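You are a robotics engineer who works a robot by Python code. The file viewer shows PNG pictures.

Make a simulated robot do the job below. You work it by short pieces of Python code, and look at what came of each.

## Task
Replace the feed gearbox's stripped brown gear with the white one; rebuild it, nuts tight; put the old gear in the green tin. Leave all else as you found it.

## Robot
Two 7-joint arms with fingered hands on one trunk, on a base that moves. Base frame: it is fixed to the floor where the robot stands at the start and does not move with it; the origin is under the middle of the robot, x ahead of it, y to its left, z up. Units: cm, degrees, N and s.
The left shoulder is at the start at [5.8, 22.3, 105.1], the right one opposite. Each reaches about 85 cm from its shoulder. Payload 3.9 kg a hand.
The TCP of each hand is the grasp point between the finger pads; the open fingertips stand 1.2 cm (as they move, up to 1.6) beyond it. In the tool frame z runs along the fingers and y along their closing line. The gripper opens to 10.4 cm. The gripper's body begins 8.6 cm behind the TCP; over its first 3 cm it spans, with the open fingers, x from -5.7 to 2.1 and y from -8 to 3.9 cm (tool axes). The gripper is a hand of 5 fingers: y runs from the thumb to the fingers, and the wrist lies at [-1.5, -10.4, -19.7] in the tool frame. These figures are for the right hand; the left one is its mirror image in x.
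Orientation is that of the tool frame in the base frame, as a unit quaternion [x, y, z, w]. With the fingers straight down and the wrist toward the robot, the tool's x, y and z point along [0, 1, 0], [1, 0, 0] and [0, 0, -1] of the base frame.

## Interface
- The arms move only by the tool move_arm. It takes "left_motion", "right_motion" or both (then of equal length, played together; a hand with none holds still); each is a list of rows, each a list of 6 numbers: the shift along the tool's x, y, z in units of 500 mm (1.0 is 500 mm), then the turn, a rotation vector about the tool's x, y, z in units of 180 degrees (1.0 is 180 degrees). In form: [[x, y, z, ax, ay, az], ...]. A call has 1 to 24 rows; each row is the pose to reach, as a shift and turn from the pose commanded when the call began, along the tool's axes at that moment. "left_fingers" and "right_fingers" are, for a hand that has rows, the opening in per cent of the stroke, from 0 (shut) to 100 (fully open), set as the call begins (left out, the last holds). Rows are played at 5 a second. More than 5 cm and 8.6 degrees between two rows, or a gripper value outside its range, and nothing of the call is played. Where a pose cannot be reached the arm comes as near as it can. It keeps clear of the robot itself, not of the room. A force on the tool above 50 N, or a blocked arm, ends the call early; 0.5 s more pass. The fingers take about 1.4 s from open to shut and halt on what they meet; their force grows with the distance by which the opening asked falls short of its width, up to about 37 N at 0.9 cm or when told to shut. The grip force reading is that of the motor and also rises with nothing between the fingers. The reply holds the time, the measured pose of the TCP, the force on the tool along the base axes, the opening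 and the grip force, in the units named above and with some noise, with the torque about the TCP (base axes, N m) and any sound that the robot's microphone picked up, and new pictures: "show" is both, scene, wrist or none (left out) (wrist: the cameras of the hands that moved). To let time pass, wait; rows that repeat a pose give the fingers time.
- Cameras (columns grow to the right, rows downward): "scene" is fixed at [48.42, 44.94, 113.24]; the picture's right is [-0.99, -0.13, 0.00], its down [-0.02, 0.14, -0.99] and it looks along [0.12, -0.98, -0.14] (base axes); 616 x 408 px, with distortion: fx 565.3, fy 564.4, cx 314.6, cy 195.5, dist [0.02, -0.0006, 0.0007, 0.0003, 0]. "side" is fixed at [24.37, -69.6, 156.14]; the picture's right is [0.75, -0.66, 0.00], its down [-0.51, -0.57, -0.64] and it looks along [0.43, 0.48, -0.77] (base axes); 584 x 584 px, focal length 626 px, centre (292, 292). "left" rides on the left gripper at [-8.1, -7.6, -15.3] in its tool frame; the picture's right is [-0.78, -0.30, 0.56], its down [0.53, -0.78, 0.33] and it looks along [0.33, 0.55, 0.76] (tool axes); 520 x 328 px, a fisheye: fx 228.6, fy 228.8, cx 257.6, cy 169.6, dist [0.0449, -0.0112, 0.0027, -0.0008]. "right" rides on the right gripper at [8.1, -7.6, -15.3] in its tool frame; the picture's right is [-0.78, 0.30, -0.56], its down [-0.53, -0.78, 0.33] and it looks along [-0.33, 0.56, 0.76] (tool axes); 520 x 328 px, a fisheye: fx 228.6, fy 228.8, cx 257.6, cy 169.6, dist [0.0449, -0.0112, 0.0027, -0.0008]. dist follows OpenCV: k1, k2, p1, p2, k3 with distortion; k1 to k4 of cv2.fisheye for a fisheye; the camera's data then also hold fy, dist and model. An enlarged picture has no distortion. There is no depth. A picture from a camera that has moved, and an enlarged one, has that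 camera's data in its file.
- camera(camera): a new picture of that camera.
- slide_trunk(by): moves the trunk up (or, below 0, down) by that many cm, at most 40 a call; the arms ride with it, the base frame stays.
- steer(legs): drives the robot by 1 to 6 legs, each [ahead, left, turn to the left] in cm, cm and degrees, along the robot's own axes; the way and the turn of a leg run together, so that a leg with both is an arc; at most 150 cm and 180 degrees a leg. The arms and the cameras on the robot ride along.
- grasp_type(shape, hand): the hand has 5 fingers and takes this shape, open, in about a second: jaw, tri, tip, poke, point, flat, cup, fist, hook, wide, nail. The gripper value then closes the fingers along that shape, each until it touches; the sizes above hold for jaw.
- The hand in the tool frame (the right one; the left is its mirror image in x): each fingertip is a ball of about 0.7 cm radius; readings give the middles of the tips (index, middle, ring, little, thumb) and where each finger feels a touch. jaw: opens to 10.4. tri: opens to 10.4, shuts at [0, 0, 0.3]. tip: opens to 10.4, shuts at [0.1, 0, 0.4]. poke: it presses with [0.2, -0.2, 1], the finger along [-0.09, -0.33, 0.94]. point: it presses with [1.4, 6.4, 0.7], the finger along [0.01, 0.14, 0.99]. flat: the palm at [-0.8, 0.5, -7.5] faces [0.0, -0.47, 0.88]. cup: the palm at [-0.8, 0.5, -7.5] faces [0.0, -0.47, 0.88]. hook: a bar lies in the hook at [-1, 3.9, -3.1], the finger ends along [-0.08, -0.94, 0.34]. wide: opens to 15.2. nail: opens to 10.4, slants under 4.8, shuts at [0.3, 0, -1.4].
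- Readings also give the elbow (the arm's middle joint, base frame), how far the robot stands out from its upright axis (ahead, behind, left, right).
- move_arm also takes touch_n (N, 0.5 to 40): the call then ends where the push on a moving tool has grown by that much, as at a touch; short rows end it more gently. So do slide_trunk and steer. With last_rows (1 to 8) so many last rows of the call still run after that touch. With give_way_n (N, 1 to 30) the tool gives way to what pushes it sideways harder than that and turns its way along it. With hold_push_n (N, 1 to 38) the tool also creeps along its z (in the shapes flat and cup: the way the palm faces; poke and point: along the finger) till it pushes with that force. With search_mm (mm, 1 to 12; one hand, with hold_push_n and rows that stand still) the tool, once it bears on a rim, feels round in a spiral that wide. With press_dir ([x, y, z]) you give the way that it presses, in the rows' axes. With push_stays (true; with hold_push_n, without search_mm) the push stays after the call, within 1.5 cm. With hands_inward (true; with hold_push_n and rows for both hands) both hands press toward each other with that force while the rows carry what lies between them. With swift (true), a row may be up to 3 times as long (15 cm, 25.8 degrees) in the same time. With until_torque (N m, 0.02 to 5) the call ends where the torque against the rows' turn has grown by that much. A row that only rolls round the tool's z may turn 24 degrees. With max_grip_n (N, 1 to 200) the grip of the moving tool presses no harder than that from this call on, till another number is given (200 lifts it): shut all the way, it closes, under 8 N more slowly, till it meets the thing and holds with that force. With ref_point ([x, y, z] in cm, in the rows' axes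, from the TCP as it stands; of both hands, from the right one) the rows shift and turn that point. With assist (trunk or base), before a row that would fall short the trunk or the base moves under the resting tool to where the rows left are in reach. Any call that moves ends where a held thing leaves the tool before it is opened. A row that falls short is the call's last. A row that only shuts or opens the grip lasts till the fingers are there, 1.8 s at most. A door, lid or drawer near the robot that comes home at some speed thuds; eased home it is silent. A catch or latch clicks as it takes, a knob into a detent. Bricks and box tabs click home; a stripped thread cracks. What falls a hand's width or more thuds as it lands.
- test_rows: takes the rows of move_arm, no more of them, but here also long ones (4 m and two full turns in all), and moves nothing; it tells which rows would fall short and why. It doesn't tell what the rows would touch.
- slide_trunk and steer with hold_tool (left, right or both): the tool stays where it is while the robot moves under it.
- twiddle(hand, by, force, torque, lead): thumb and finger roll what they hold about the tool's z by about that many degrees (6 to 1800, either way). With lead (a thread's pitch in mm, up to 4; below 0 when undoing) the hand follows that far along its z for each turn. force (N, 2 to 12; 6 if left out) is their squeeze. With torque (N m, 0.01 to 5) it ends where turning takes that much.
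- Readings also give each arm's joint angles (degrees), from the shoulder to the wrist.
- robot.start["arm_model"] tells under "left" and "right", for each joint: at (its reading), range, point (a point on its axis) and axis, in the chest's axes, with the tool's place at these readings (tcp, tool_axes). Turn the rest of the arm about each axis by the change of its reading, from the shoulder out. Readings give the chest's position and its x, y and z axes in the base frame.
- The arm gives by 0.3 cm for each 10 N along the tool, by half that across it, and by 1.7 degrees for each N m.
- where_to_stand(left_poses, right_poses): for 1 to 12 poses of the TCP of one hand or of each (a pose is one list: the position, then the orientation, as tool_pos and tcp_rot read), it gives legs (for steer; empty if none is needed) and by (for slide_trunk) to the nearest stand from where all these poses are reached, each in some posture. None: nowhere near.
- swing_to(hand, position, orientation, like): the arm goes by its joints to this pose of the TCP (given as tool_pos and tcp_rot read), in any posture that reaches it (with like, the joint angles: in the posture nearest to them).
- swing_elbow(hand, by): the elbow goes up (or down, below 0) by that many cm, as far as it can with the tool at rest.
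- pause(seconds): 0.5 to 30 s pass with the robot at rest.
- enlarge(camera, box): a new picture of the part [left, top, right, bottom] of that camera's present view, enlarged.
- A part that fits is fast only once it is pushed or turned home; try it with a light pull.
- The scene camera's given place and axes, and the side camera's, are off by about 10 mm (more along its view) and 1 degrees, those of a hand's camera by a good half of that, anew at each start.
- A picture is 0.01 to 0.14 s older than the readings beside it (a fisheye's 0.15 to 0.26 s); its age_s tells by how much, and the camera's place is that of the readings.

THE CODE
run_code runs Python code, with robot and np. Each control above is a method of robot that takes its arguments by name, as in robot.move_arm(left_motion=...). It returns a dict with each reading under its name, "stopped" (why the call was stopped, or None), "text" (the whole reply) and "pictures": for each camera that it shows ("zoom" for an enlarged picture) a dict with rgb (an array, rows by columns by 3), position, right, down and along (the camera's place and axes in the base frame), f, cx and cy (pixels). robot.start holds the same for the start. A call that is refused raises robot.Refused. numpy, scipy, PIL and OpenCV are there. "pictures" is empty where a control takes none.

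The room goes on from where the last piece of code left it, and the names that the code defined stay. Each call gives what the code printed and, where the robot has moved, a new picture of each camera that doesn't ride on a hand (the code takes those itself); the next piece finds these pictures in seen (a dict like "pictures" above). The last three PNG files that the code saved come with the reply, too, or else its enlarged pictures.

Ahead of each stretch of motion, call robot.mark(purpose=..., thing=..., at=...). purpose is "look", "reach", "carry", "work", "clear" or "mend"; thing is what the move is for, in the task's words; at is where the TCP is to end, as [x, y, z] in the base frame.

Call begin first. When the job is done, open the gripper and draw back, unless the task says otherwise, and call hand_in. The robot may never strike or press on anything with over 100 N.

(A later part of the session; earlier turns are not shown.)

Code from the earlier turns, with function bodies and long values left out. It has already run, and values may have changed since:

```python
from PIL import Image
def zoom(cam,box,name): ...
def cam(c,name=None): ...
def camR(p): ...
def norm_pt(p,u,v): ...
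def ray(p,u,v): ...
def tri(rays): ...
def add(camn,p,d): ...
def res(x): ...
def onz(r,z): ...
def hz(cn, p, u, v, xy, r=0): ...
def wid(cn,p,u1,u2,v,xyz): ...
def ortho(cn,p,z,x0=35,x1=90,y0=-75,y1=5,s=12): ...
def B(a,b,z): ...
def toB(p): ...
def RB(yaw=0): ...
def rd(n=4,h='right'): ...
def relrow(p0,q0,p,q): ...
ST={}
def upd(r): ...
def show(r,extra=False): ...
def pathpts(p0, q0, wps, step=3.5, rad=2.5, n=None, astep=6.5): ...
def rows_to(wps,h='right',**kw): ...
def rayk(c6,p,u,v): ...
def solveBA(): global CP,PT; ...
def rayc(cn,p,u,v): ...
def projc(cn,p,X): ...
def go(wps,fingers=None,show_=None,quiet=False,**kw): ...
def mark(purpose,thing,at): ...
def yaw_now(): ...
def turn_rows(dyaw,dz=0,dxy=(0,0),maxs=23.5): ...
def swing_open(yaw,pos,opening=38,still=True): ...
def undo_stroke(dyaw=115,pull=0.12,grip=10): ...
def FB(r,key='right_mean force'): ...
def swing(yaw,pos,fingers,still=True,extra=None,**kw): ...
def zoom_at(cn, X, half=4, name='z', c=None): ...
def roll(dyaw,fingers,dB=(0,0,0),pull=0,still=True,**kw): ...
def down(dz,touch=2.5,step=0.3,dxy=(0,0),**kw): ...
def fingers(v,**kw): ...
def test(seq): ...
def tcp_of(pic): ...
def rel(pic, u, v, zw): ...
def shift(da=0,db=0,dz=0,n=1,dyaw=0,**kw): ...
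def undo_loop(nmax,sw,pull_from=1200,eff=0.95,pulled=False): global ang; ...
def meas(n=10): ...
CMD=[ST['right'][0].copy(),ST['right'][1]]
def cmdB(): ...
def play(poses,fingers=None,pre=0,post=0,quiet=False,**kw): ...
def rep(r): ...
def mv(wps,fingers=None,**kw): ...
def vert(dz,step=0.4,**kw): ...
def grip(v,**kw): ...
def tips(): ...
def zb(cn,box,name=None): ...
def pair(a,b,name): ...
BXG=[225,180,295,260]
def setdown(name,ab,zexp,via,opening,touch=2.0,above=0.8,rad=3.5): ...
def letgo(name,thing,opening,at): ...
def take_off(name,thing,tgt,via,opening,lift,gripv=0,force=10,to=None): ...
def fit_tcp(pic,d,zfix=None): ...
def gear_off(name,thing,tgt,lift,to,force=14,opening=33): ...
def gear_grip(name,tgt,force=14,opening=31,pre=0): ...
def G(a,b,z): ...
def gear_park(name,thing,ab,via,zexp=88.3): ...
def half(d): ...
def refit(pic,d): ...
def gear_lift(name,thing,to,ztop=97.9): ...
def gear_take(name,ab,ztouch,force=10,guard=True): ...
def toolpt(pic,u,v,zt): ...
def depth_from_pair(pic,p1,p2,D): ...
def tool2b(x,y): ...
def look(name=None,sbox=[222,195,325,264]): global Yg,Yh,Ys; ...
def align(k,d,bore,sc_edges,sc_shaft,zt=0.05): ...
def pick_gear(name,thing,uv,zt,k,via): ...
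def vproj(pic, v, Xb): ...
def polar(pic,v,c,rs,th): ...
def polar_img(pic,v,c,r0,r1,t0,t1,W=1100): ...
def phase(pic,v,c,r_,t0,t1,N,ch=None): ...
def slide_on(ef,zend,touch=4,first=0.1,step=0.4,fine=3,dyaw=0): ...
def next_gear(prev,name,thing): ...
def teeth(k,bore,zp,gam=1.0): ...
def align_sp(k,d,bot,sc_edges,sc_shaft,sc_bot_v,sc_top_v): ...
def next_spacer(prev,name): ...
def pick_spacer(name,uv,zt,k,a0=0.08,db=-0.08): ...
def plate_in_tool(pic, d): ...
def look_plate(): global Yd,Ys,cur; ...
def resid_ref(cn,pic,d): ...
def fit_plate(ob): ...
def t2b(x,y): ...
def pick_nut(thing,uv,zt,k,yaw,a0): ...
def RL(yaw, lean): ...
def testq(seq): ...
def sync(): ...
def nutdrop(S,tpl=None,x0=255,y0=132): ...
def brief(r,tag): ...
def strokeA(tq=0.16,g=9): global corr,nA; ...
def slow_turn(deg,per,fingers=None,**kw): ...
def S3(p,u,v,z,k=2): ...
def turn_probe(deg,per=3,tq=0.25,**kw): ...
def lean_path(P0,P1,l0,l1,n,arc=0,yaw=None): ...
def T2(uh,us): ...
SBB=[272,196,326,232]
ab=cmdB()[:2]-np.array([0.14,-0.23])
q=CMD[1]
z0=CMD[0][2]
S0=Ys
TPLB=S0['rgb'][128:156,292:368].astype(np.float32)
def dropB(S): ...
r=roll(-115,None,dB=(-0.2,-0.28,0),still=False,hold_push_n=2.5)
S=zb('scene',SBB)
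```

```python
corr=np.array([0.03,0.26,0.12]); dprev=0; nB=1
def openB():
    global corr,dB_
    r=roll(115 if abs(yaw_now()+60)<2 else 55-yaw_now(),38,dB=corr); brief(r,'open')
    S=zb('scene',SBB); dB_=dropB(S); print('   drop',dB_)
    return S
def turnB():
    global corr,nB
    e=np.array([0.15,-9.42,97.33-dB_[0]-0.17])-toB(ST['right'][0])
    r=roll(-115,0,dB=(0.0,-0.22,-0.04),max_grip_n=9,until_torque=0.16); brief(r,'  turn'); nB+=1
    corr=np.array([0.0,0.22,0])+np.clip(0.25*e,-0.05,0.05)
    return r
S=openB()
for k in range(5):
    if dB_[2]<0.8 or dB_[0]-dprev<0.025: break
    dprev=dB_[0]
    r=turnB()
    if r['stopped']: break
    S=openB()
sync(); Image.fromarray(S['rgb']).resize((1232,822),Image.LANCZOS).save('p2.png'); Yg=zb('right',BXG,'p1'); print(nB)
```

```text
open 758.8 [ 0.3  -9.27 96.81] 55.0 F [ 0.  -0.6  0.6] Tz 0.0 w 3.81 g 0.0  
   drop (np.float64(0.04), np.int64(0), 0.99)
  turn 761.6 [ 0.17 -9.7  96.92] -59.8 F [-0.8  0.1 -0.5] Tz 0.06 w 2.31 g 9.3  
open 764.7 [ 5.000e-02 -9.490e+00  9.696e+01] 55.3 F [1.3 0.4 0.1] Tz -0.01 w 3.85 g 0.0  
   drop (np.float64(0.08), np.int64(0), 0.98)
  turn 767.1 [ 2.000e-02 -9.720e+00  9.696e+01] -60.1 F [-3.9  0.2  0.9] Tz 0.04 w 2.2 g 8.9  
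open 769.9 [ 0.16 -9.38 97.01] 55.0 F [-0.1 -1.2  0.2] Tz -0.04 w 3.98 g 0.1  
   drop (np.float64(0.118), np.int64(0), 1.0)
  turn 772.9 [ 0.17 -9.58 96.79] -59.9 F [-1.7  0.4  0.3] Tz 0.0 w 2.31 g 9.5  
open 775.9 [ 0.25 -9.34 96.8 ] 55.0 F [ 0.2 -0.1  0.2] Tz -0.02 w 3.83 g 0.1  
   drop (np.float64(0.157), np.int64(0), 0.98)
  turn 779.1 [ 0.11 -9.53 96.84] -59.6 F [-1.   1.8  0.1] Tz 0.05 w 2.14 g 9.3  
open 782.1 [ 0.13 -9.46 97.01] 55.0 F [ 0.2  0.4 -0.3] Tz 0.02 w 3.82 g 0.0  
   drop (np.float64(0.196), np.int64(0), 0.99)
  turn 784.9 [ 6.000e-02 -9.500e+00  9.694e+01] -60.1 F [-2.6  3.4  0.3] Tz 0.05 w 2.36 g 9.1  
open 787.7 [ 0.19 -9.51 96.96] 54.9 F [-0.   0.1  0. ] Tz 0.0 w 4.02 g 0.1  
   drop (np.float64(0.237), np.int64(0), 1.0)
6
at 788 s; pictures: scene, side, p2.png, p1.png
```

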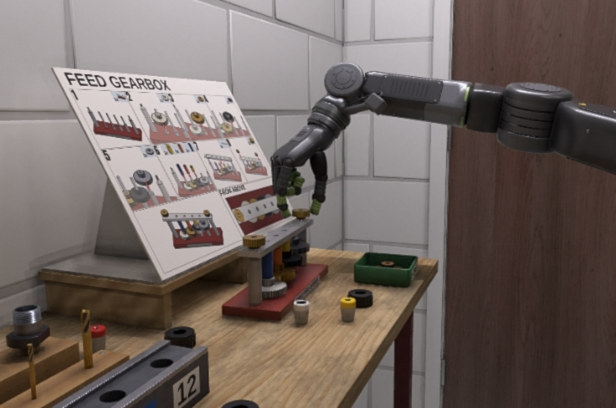

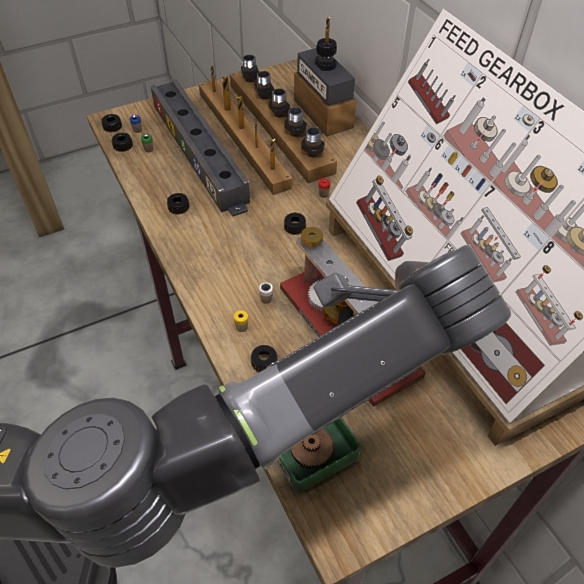

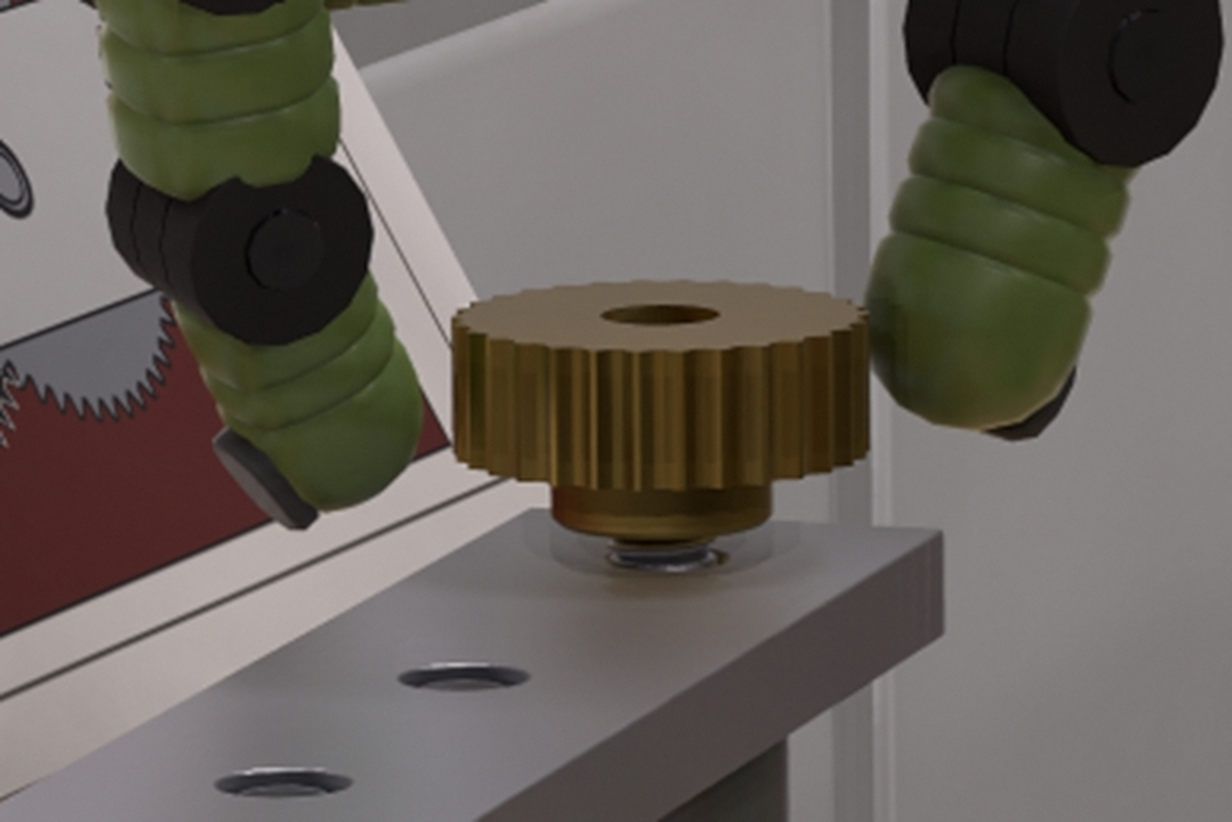

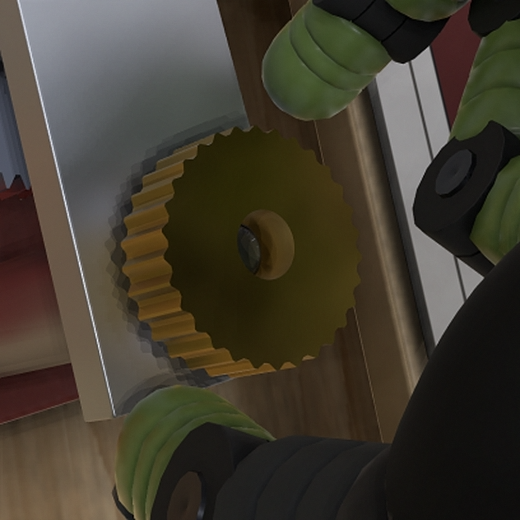

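```python
def turnB():
    global corr,nB
    e=np.array([0.17,-9.45,97.33-dB_[0]-0.17])-toB(ST['right'][0])
    r=roll(-115,0,dB=(-0.08,-0.15,-0.04),max_grip_n=9,until_torque=0.14); brief(r,'  turn'); nB+=1
    corr=np.array([0.08,0.15,0])+np.clip(0.25*e,-0.05,0.05)
    return r
for k in range(7):
    if dB_[2]<0.8 or dB_[0]-dprev<0.03: break
    dprev=dB_[0]
    r=turnB()
    if r['stopped']: break
    S=openB()
sync(); Image.fromarray(S['rgb']).resize((1232,822),Image.LANCZOS).save('p2.png'); Yg=zb('right',BXG,'p1'); print(nB)
```

```text
turn 790.5 [ 0.14 -9.56 96.97] -60.1 F [ 1.2  1.2 -0.3] Tz 0.03 w 2.35 g 9.1  
open 793.4 [ 0.22 -9.36 96.88] 54.9 F [-0.6  0.8  0. ] Tz -0.05 w 4.01 g 0.1  
   drop (np.float64(0.276), np.int64(0), 0.98)
  turn 796.1 [ 4.000e-02 -9.570e+00  9.681e+01] -60.1 F [ 2.5  1.3 -0.2] Tz 0.01 w 2.32 g 8.6  
open 799.2 [ 7.000e-02 -9.600e+00  9.674e+01] 55.3 F [ 0.8 -0.3 -0.9] Tz 0.0 w 3.95 g 0.0  
   drop (np.float64(0.315), np.int64(0), 0.99)
  turn 802.0 [ 0.   -9.68 96.99] -59.8 F [ 1.   1.  -0.2] Tz 0.01 w 2.21 g 9.2  
open 805.1 [ 5.000e-02 -9.400e+00  9.689e+01] 55.2 F [ 0.3 -0.  -1. ] Tz -0.03 w 3.74 g 0.2  
   drop (np.float64(0.356), np.int64(0), 1.0)
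  turn 807.9 [ 4.000e-02 -9.620e+00  9.681e+01] -59.9 F [0.5 1.7 0.4] Tz 0.05 w 2.34 g 8.6  
open 810.9 [ 0.1  -9.42 96.72] 55.3 F [0.3 1.  0. ] Tz 0.0 w 3.72 g 0.2  
   drop (np.float64(0.398), np.int64(0), 0.99)
  turn 814.2 [ 0.13 -9.59 96.64] -59.8 F [-1.8 -2.4  0. ] Tz 0.01 w 2.23 g 8.1  
open 817.0 [ 0.27 -9.41 96.71] 55.2 F [-0.2  0.1  0.4] Tz 0.01 w 4.06 g 0.1  
   drop (np.float64(0.436), np.int64(0), 0.98)
  turn 819.9 [ 0.13 -9.6  96.6 ] -59.9 F [ 0.9 -1.6  0.4] Tz 0.06 w 2.4 g 9.0  
open 822.7 [ 9.000e-02 -9.470e+00  9.673e+01] 55.0 F [ 0.6 -0.5  0.1] Tz 0.01 w 3.85 g 0.0  
   drop (np.float64(0.474), np.int64(0), 1.0)
  turn 825.6 [ 0.19 -9.58 96.74] -59.9 F [-0.1  1.   0.1] Tz 0.07 w 2.24 g 9.3  
open 828.6 [ 0.15 -9.37 96.64] 55.2 F [-0.4  0.7 -0.1] Tz -0.03 w 3.85 g 0.1  
   drop (np.float64(0.512), np.int64(0), 0.98)
13
at 829 s; pictures: scene, side, p2.png, p1.png
```

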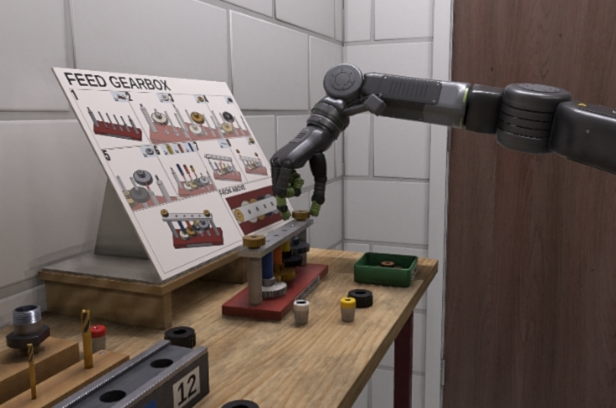

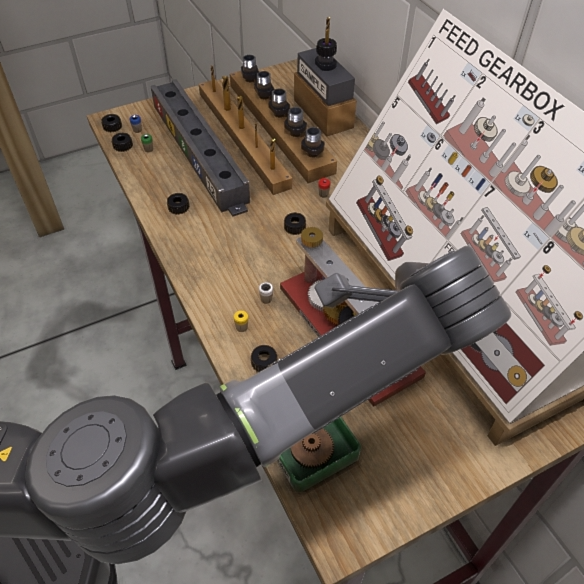

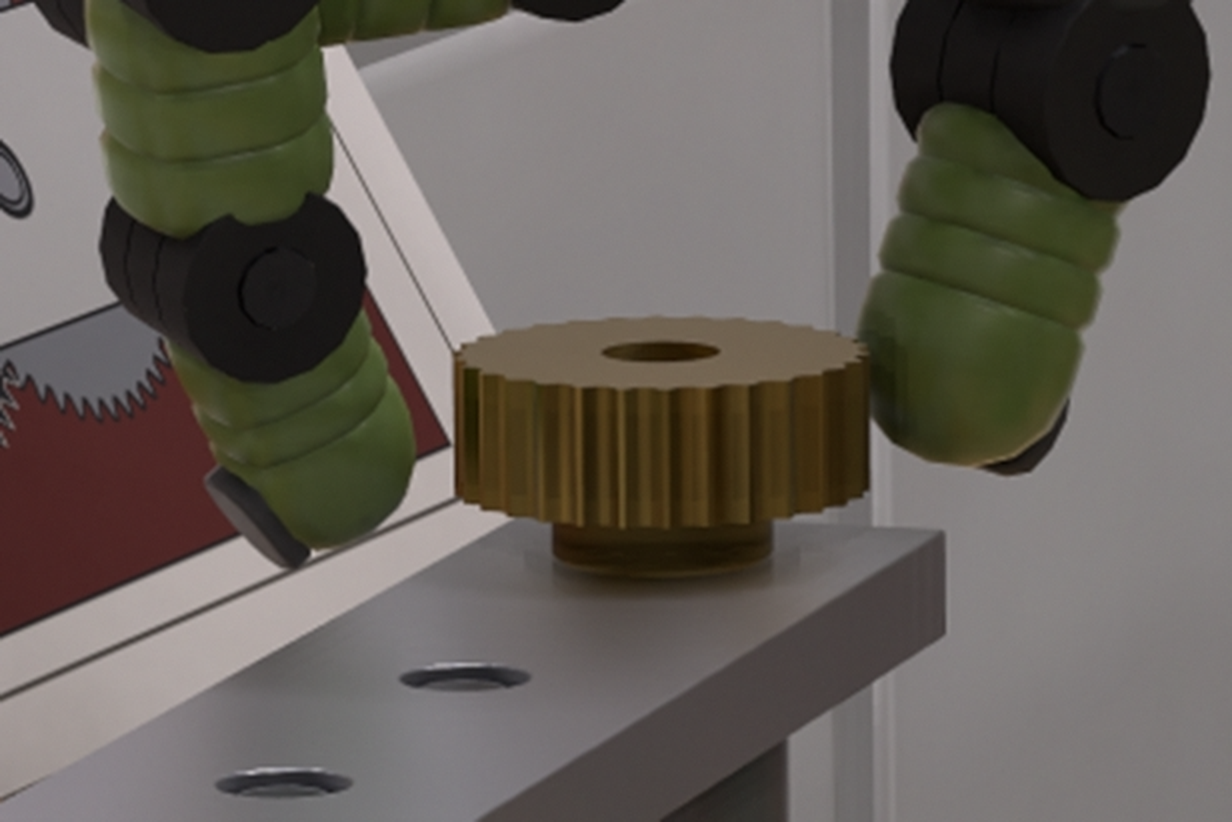

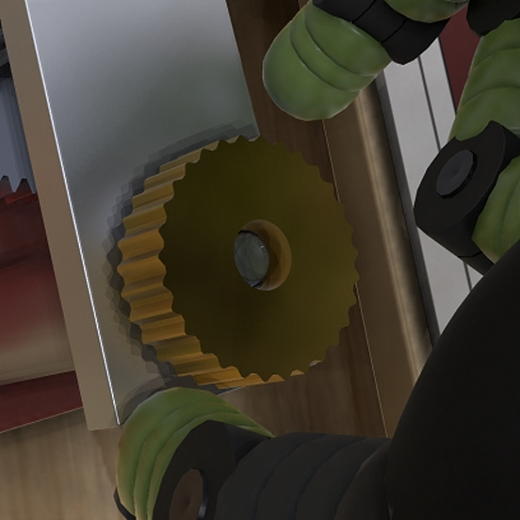

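```python
CMD[:]=[B(0.15,-9.42,96.68),RB(55)]
tp=toolpt(Yg,263,254,-0.15); print(tp)
c=cmdB(); ab=c[:2]+t2b(tp[0]-0.02,tp[1]+0.14); q=CMD[1]
mark('reach','nut',B(*ab,96.68))
r=play([(B(*c[:2],97.2),q),(B(*c[:2],97.8),q),(B(*c[:2],98.1),q)],quiet=True)
r=upd(robot.grasp_type(shape='tri',hand='right'))
r=play([(B(*ab,z),q) for z in (98.05,97.9,97.65,97.3,96.95,96.75,96.68)],fingers=42); tips()
Ha=zb('right',BXG,'p0'); Sa=zb('scene',SBB); print(dropB(Sa))
Image.fromarray(Sa['rgb']).resize((1232,822),Image.LANCZOS).save('p2.png')
```

```text
[ 0.02892132 -0.25014898 -0.15      ]
t 832.3 cmd [ 8.000e-02 -9.510e+00  9.668e+01  5.500e+01] meas [ 4.000e-02 -9.620e+00  9.675e+01] [ 0.1 -0.1 54.9] F [ 0.2  0.5 -0.3] T [-0.01 -0.   -0.01] w 4.29 g 0.2 
[[0.81, 2.93, 0.43], [-0.96, 2.89, 0.33], [-2.56, -0.73, -5.52], [-3.73, -0.86, -6.16], [-0.01, -2.99, 0.25]]
(np.float64(0.512), np.int64(0), 0.98)
at 832 s; pictures: scene, side, p0.png, p2.png
```

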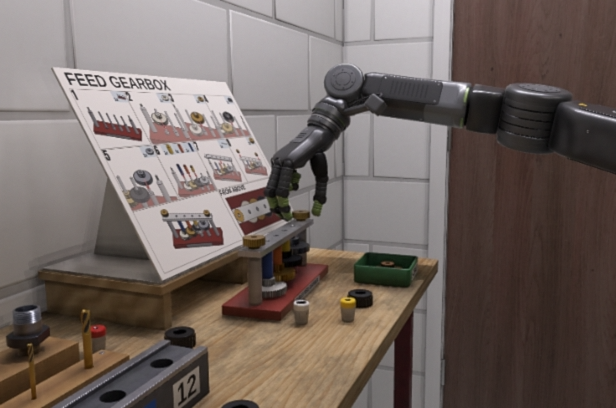

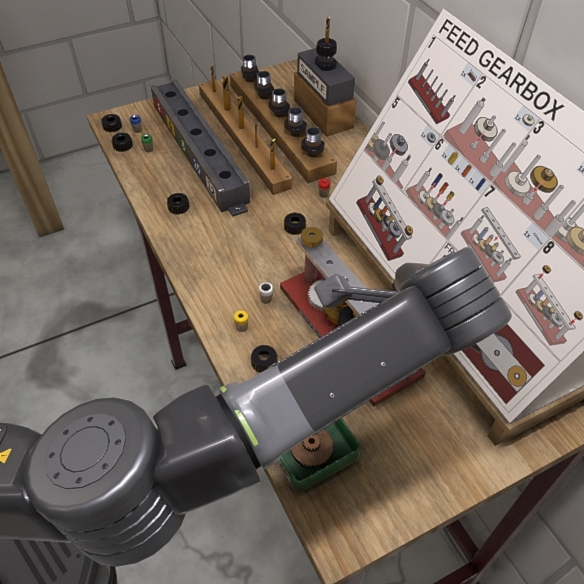

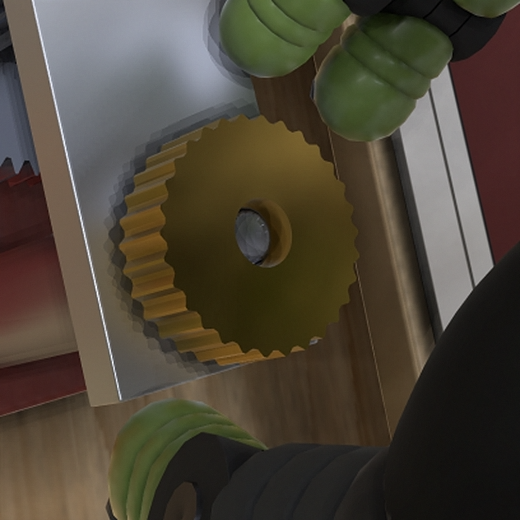

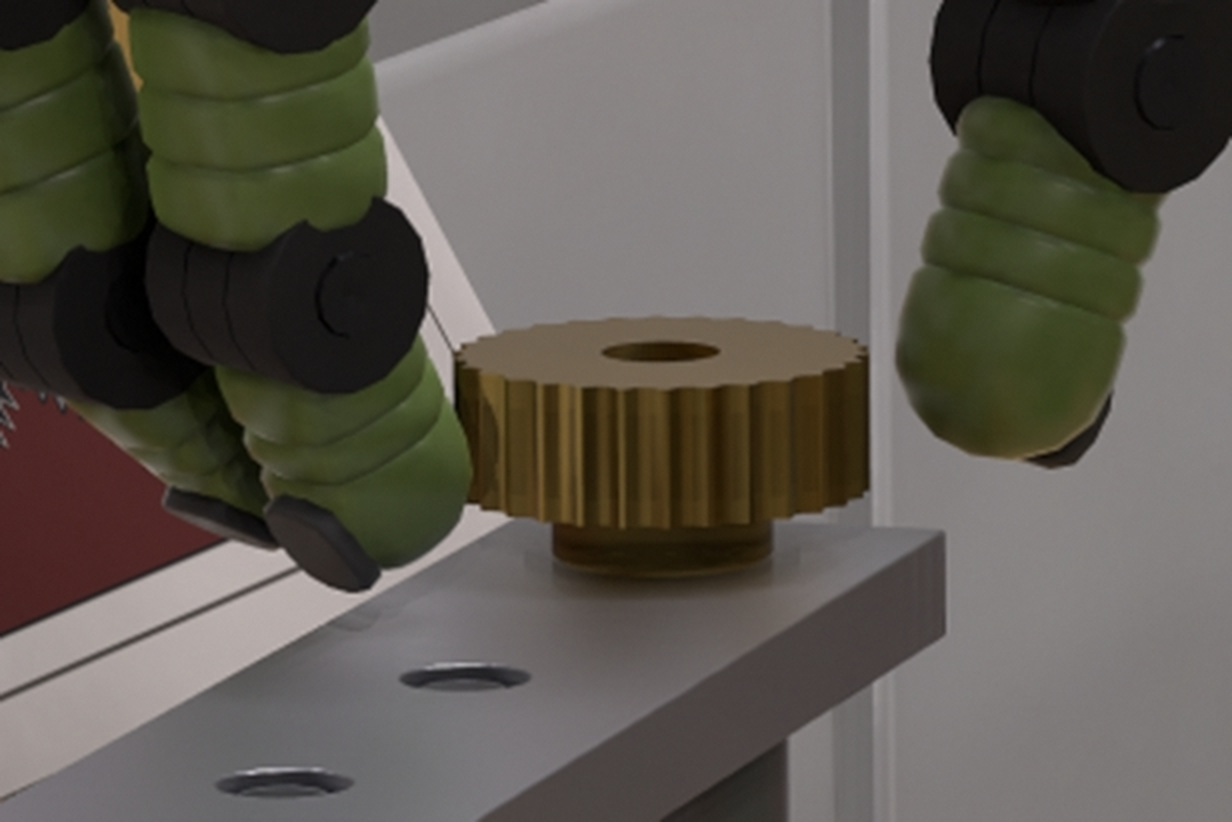

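```python
mark('work','nut',CMD[0])
p1=CMD[0]+CMD[1].apply([0.11,0.09,0.03])
r=play([(p1,CMD[1])],fingers=0,post=4,max_grip_n=21); tips()
Hb=zb('right',BXG,'p0'); Sb=zb('scene',SBB)
tc=r.get('right_touch') or [None]*5
if all(tc[i] is not None for i in (0,1,4)) and np.linalg.norm(FB(r))<4:
    r=turn_probe(-36,per=2.5,tq=0.22)
Hc=zb('right',BXG,'p1'); Sc=zb('scene',SBB); print(dropB(Sb),dropB(Sc))
Image.fromarray(np.vstack([Sb['rgb'][110:350],Sc['rgb'][110:350]])).resize((1232,960),Image.LANCZOS).save('p2.png')
```

```text
t 833.8 cmd [ 4.000e-02 -9.370e+00  9.665e+01  5.500e+01] meas [ 2.000e-02 -9.340e+00  9.669e+01] [ 0.1 -0.1 54.9] F [0.2 0.5 0.3] T [ 0.03  0.01 -0.01] w 1.89 g 15.2 
      touch [[0.56, 1.16, 0.56], [-0.67, 1.23, 0.36], None, None, [0.05, -1.52, 0.31]]
[[0.94, 1.56, 0.46], [-0.96, 1.68, 0.36], [-2.51, -0.68, -5.82], [-3.52, -0.68, -6.54], [0.1, -2.0, 0.28]]
t 837.2 cmd [ 4.000e-02 -9.370e+00  9.665e+01  1.900e+01] meas [ 3.000e-02 -9.330e+00  9.667e+01] [ 0.2  0.1 19.1] F [-2.6  3.7 -0.1] T [ 0.02 -0.01  0.13] w 1.63 g 21.1 
      touch [[0.66, 1.1, 0.34], [-0.74, 1.31, 0.32], None, None, [-0.16, -1.57, 0.37]]
[[0.87, 1.41, 0.37], [-0.96, 1.68, 0.36], [-0.17, -2.01, 0.27]]
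(np.float64(0.513), np.int64(1), 0.96) (np.float64(0.522), np.int64(0), 0.99)
at 837 s; pictures: scene, side, p0.png, p1.png, p2.png
```

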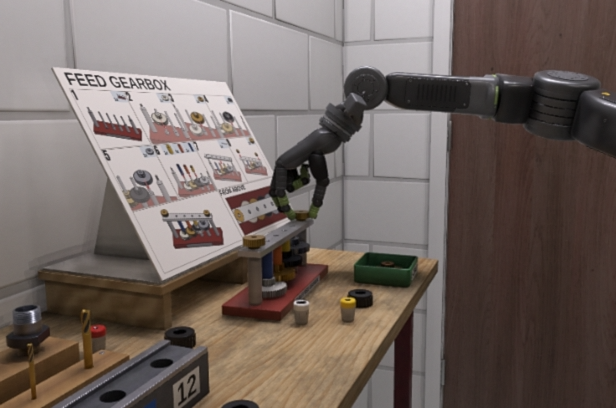

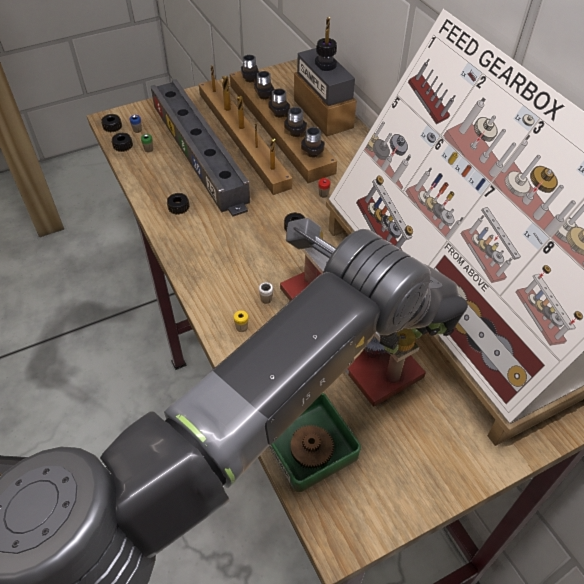

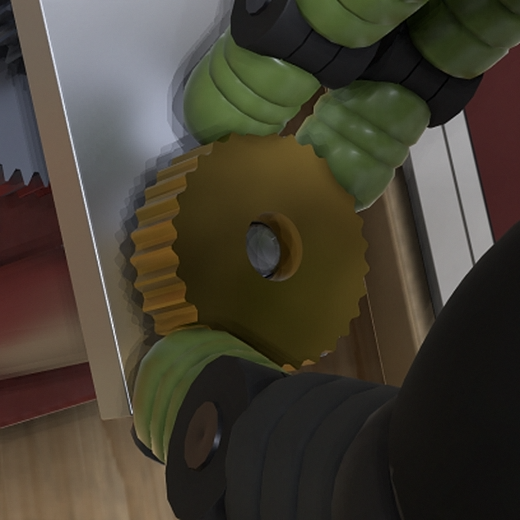

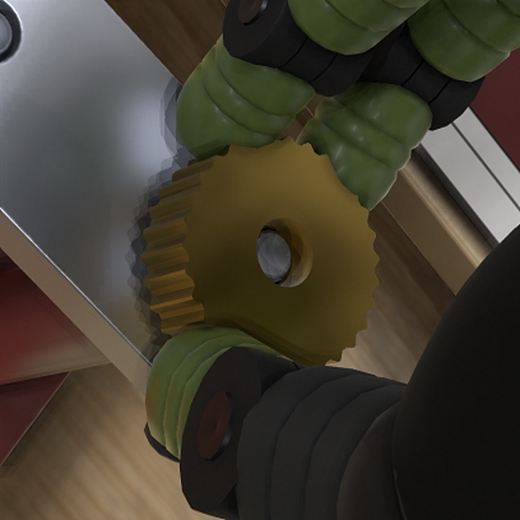

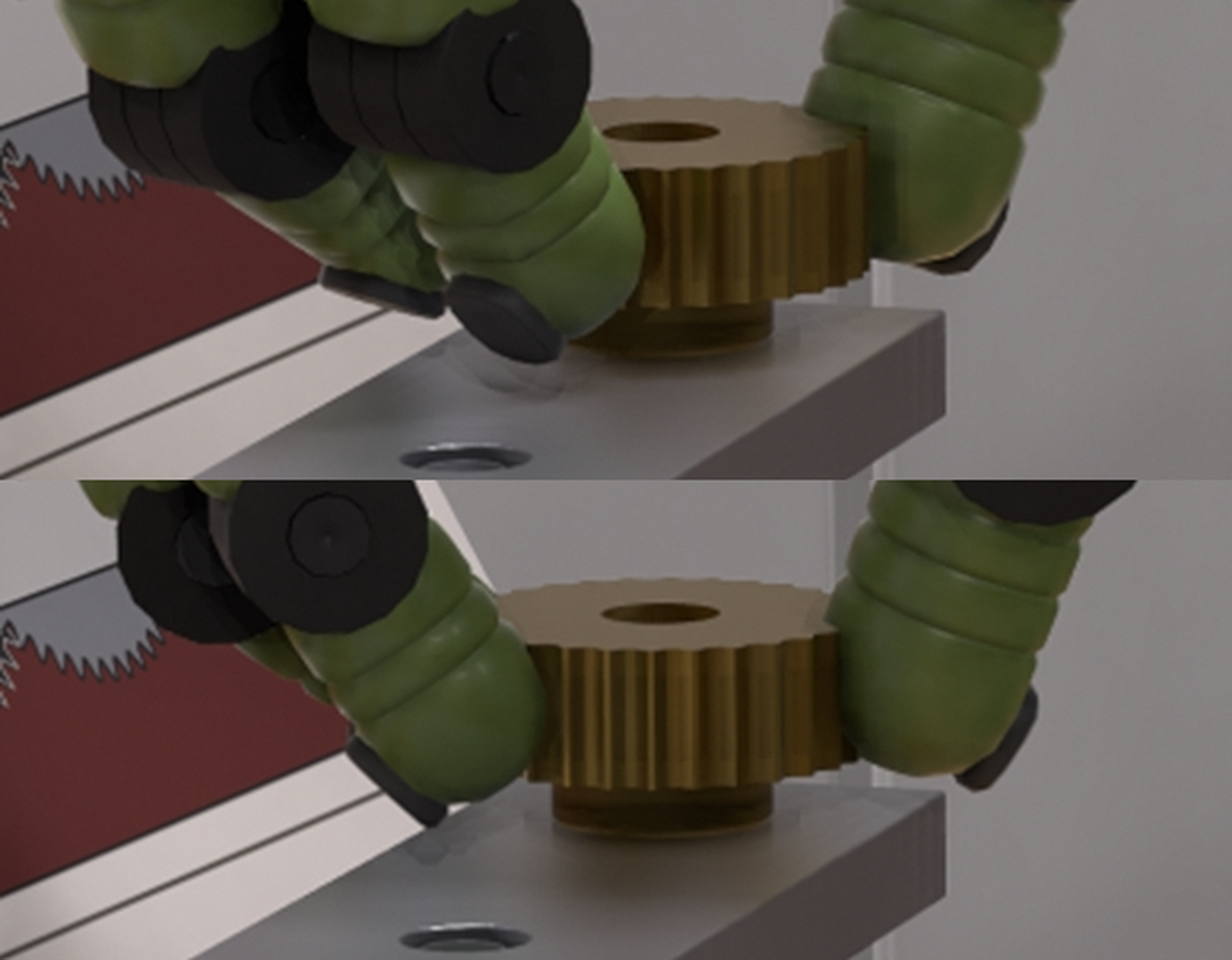

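```python
n=7
rows=[[0.08/50*(i+1)/n,0,0,0,0,14*(i+1)/n/180] for i in range(n)]
r=upd(robot.move_arm(right_motion=rows,until_torque=0.17,max_grip_n=23)); sync(); rep(r); print(np.array(r['right_fingertips'])[[0,1,4]].tolist())
Hd=zb('right',BXG,'p1'); Sd=zb('scene',SBB); print(dropB(Sd))
Image.fromarray(np.vstack([Sc['rgb'][110:350],Sd['rgb'][110:350]])).resize((1232,960),Image.LANCZOS).save('p2.png')
```

```text
t 838.8 cmd [ 0.13 -9.18 96.66  5.52] meas [ 0.13 -9.18 96.66] [ 0.1 -0.1  5.5] F [0.1 4.1 0.4] T [ 0.05 -0.03  0.2 ] w 1.61 g 22.7 
      touch [[0.58, 1.07, 0.54], [-0.78, 1.32, 0.41], None, None, [-0.07, -1.42, 0.27]]
[[0.77, 1.45, 0.48], [-0.84, 1.71, 0.37], [-0.17, -2.01, 0.27]]
(np.float64(0.525), np.int64(0), 0.98)
at 839 s; pictures: scene, side, p1.png, p2.png
```

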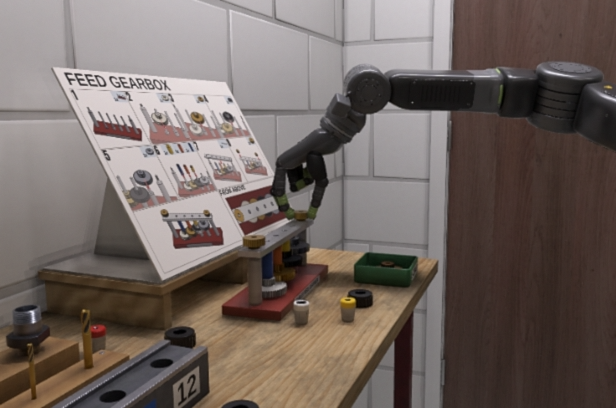

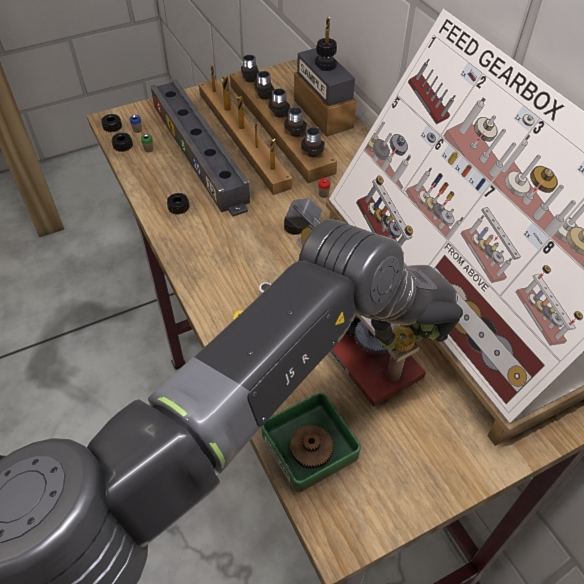

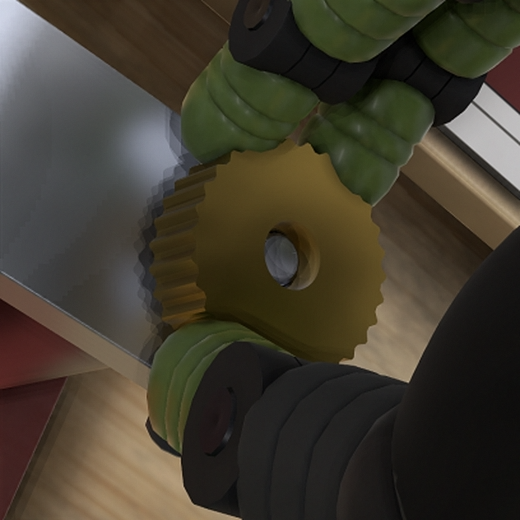

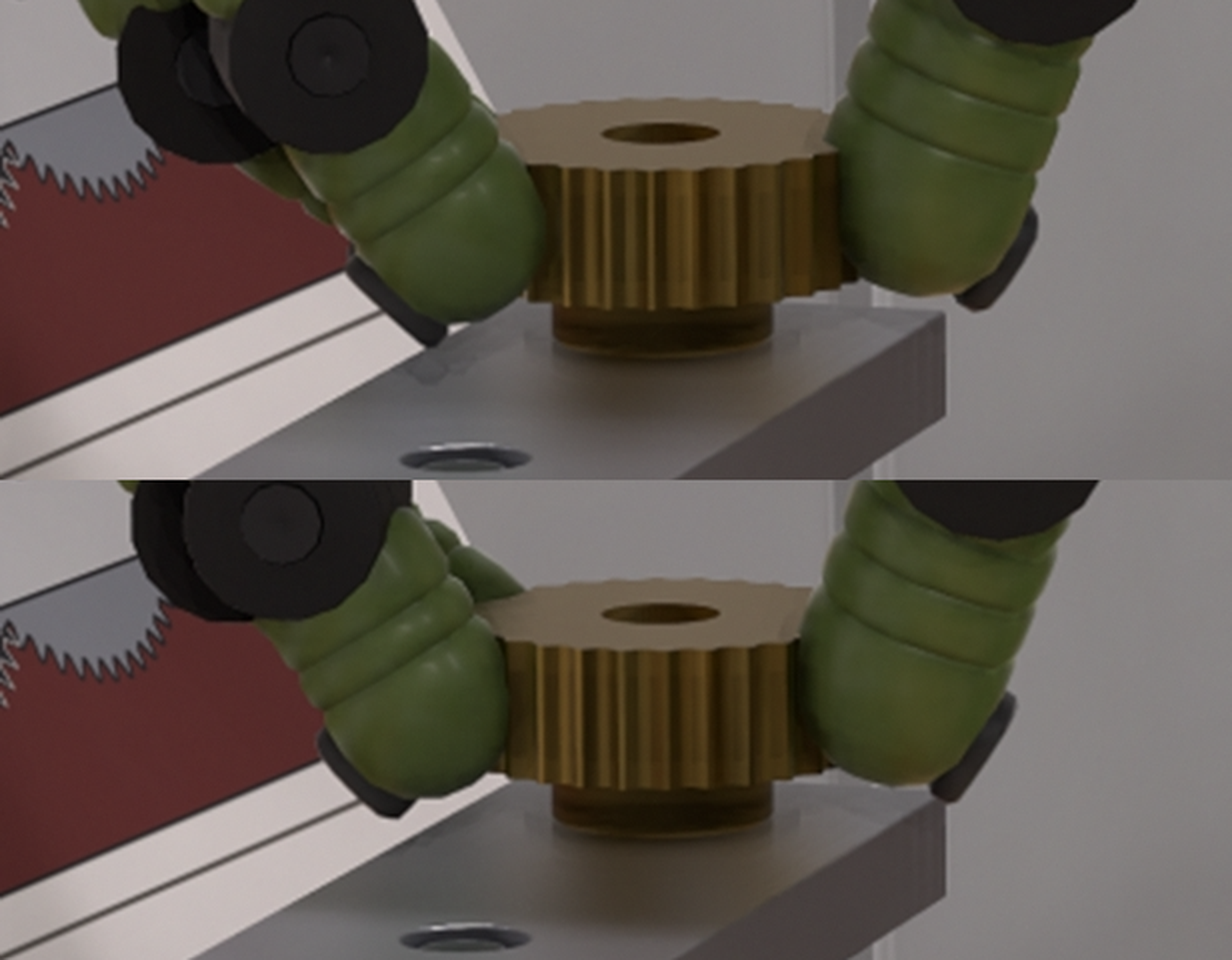

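```python
tp=toolpt(Hd,292,256,-0.15); print(tp)
p1=CMD[0]+CMD[1].apply([tp[0]-0.06,tp[1]+0.13,0])
r=play([(CMD[0],CMD[1]),(p1,CMD[1])],fingers=36,post=1)
Ha=zb('right',BXG,'p0'); Sa=zb('scene',SBB)
Image.fromarray(np.vstack([Sd['rgb'][110:350],Sa['rgb'][110:350]])).resize((1232,960),Image.LANCZOS).save('p2.png')
```

```text
[-0.37308067 -0.06279708 -0.15      ]
t 841.1 cmd [ 0.23 -9.61 96.66  5.52] meas [ 0.14 -9.84 96.6 ] [ 0.2 -0.   5. ] F [ 0.1 -0.4  0.8] T [-0.   -0.03 -0.06] w 3.87 g 0.1
at 841 s; pictures: scene, side, p0.png, p2.png
```

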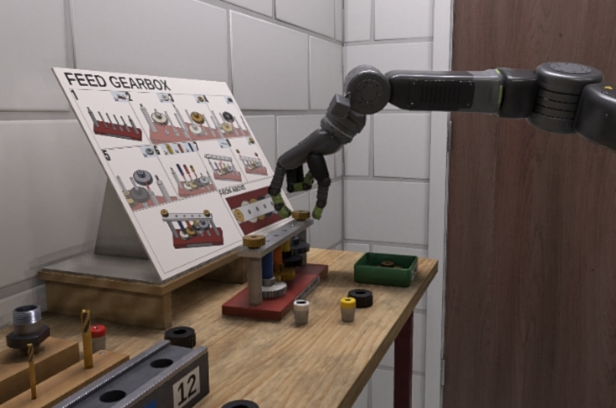

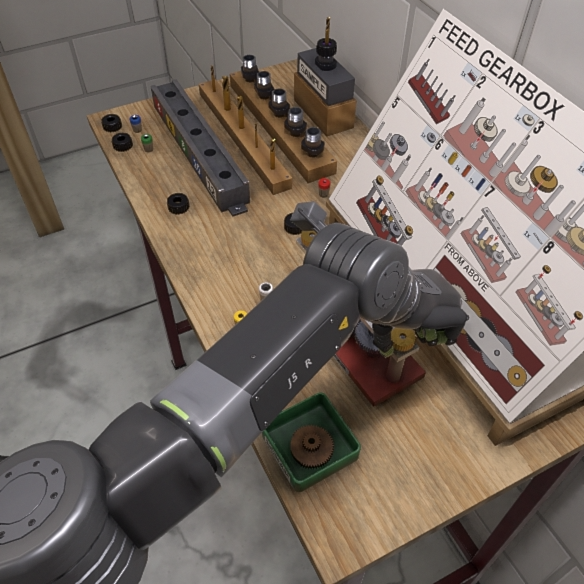

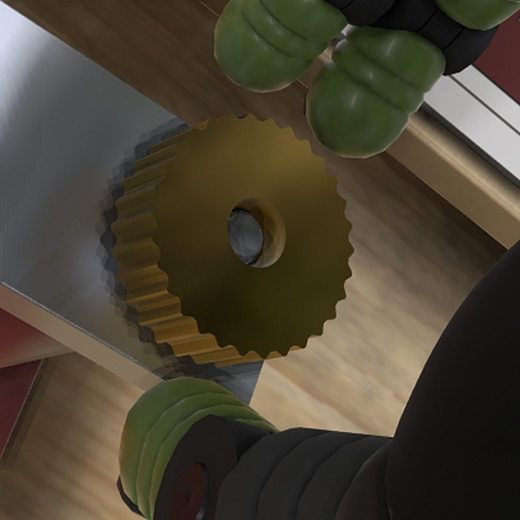

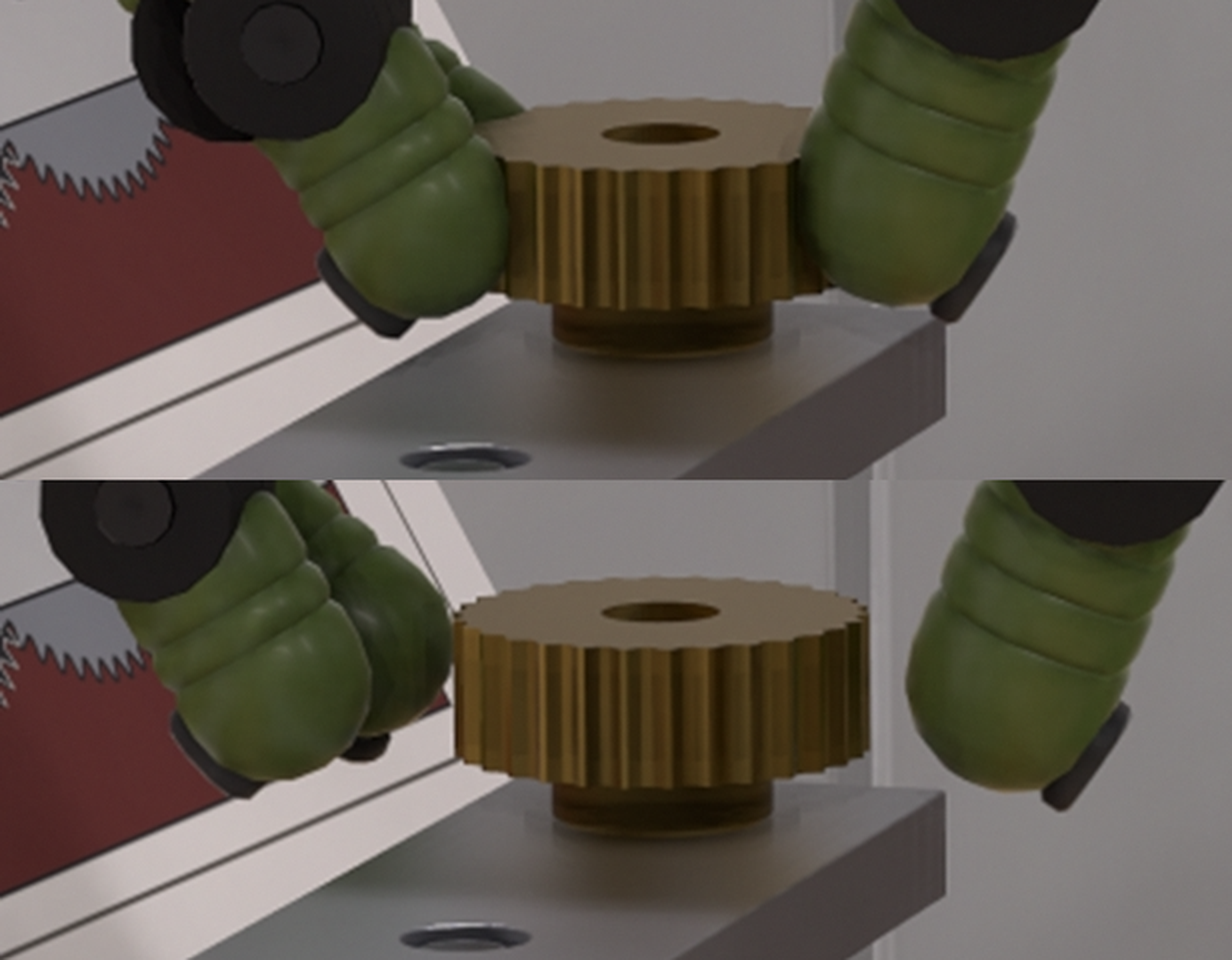

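```python
print('Sb',dropB(Sb),'Sc',dropB(Sc),'Sd',dropB(Sd),'now',dropB(Sa))
def edge(S,x0,x1,y0,y1):
    g=S['rgb'].astype(float).sum(2)[y0:y1,x0:x1].mean(1); d=np.abs(np.diff(g)); j=d.argmax(); w=d[max(0,j-2):j+3]; return round(y0+(np.arange(max(0,j-2),max(0,j-2)+len(w))*w).sum()/w.sum()+0.5,2)
for nm,S_ in (('S13',S),('Sb',Sb),('Sc',Sc),('Sd',Sd),('now',Sa)):
    print(nm,'bore top',edge(S_,322,340,165,176),'bore bottom',edge(S_,322,340,176,187),'far rim',edge(S_,325,345,152,165),'plate hole',edge(S_,222,242,326,337),edge(S_,222,242,341,352))
S_now=[zb('scene',SBB) for i in range(3)]; print([dropB(s) for s in S_now])
Image.fromarray(np.vstack([s['rgb'][145:305,215:485] for s in (Sb,Sc,Sd,Sa)])).resize((540,1280),Image.LANCZOS).save('p2.png')
```

```text
Sb (np.float64(0.513), np.int64(1), 0.96) Sc (np.float64(0.522), np.int64(0), 0.99) Sd (np.float64(0.525), np.int64(0), 0.98) now (np.float64(0.514), np.int64(0), 0.98)
S13 bore top 170.55 bore bottom 180.34 far rim 158.17 plate hole 333.07 345.18
Sb bore top 170.78 bore bottom 180.43 far rim 158.27 plate hole 333.48 345.31
Sc bore top 171.2 bore bottom 181.4 far rim 158.64 plate hole 333.48 345.42
Sd bore top 171.38 bore bottom 181.48 far rim 158.82 plate hole 333.5 345.38
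now bore top 170.73 bore bottom 180.38 far rim 158.29 plate hole 333.08 345.19
[(np.float64(0.513), np.int64(0), 0.98), (np.float64(0.514), np.int64(0), 0.98), (np.float64(0.514), np.int64(0), 0.98)]
at 841 s; pictures: p2.png
```

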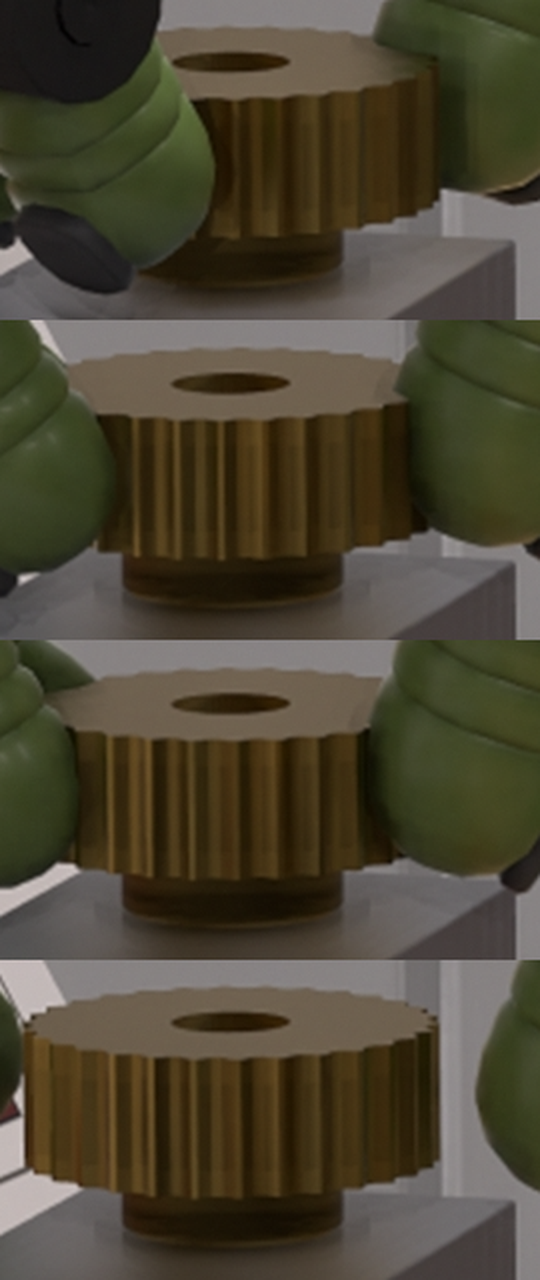

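```python
def phase(S_,x0=285,x1=375):
    # knurl phase (degrees of turn, modulo one tooth) from the scalloped upper edge / flutes in the scene zoom
    g=S_['rgb'].astype(float).sum(2)[205:250,x0:x1].mean(0); x=np.arange(x0,x1)
    th=np.degrees(np.arcsin((x-330.7)/103.0)); g=g-np.polyval(np.polyfit(th,g,2),th)
    z=(g*np.hanning(len(g))*np.exp(-2j*np.pi*th/11.25)).sum(); return round((np.angle(z)/2/np.pi*11.25)%11.25,1)
print([phase(s) for s in (S,Sc,Sd,Sa)])
print(toolpt(Ha,257,233,-0.2))
r=play([],fingers=0,pre=6,max_grip_n=23); tips()
SS=[zb('scene',SBB)]; print('grip',dropB(SS[0]),phase(SS[0]))
for k in range(4):
    r=turn_probe(-8,per=2.7,tq=0.3)
    SS.append(zb('scene',SBB)); print('   ',dropB(SS[-1]),phase(SS[-1]))
    if r['stopped'] or r['right_ft_torque'][2]>0.3 or np.linalg.norm(FB(r))>5: break
Hd=zb('right',BXG,'p1')
Image.fromarray(np.vstack([s['rgb'][145:305,215:485] for s in SS])).resize((540,320*len(SS)),Image.LANCZOS).save('p2.png')
```

```text
[np.float64(1.8), np.float64(5.4), np.float64(1.9), np.float64(1.2)]
[ 0.23343488 -0.0778484  -0.2       ]
t 843.0 cmd [ 0.23 -9.61 96.66  5.52] meas [ 0.11 -9.83 96.59] [ 0.2 -0.   5. ] F [-0.3  0.2  0. ] T [ 0.03 -0.   -0.03] w 2.02 g 16.3 
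      touch [[0.65, 1.34, 0.43], [-0.75, 0.94, 0.29], None, None, [-0.02, -1.44, 0.23]]
[[0.93, 1.82, 0.38], [-0.89, 1.34, 0.23], [-2.53, -0.62, -6.32], [-3.61, -0.71, -6.82], [0.03, -1.99, 0.35]]
grip (np.float64(0.525), np.int64(0), 0.98) 1.2
t 844.1 cmd [ 0.23 -9.61 96.66 -2.48] meas [ 0.19 -9.69 96.52] [-0.2  0.  -2.7] F [ 0.5  1.3 -0.1] T [-0.06 -0.06  0.09] w 1.94 g 22.9 
      touch [[0.74, 1.32, 0.41], [-0.58, 1.08, 0.42], None, None, [-0.19, -1.38, 0.17]]
[[0.95, 1.58, 0.38], [-0.83, 1.5, 0.44], [-0.19, -2.03, 0.28]]
    (np.float64(0.525), np.int64(0), 0.98) 1.3
t 845.2 cmd [  0.23  -9.61  96.66 -10.48] meas [ 0.12 -9.8  96.5 ] [ -0.1   0.1 -10.8] F [-2.2 -1.  -0.1] T [0.03 0.02 0.08] w 1.86 g 22.9 
      touch [[0.79, 1.18, 0.43], [-0.48, 1.07, 0.32], None, None, [-0.22, -1.5, 0.19]]
[[0.95, 1.58, 0.38], [-0.9, 1.31, 0.3], [-0.29, -1.85, 0.23]]
    (np.float64(0.525), np.int64(1), 0.92) 1.7
t 846.1 cmd [  0.23  -9.61  96.66 -18.48] meas [ 0.1  -9.93 96.52] [  0.    0.2 -18.4] F [-3.5 -1.9  0. ] T [ 0.05 -0.05  0.16] w 1.75 g 23.2 
      touch [[0.63, 1.15, 0.39], [-0.48, 0.86, 0.27], None, None, [-0.22, -1.51, 0.18]]
[[0.95, 1.58, 0.38], [-0.8, 1.32, 0.33], [-0.29, -1.85, 0.23]]
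    (np.float64(0.526), np.int64(0), 0.8) 1.9
t 847.2 cmd [  0.23  -9.61  96.66 -26.48] meas [-4.000e-02 -9.940e+00  9.658e+01] [ -0.3   0.  -26.6] F [-4.6 -3.   0.3] T [-0.02 -0.06  0.28] w 1.67 g 22.4 
      touch [[0.69, 1.2, 0.39], [-0.53, 0.9, 0.27], None, None, [-0.05, -1.46, 0.18]]
[[0.95, 1.58, 0.38], [-0.72, 1.22, 0.31], [-0.29, -1.85, 0.23]]
    (np.float64(0.526), np.int64(0), 0.66) 5.8
at 847 s; pictures: scene, side, p1.png, p2.png
```

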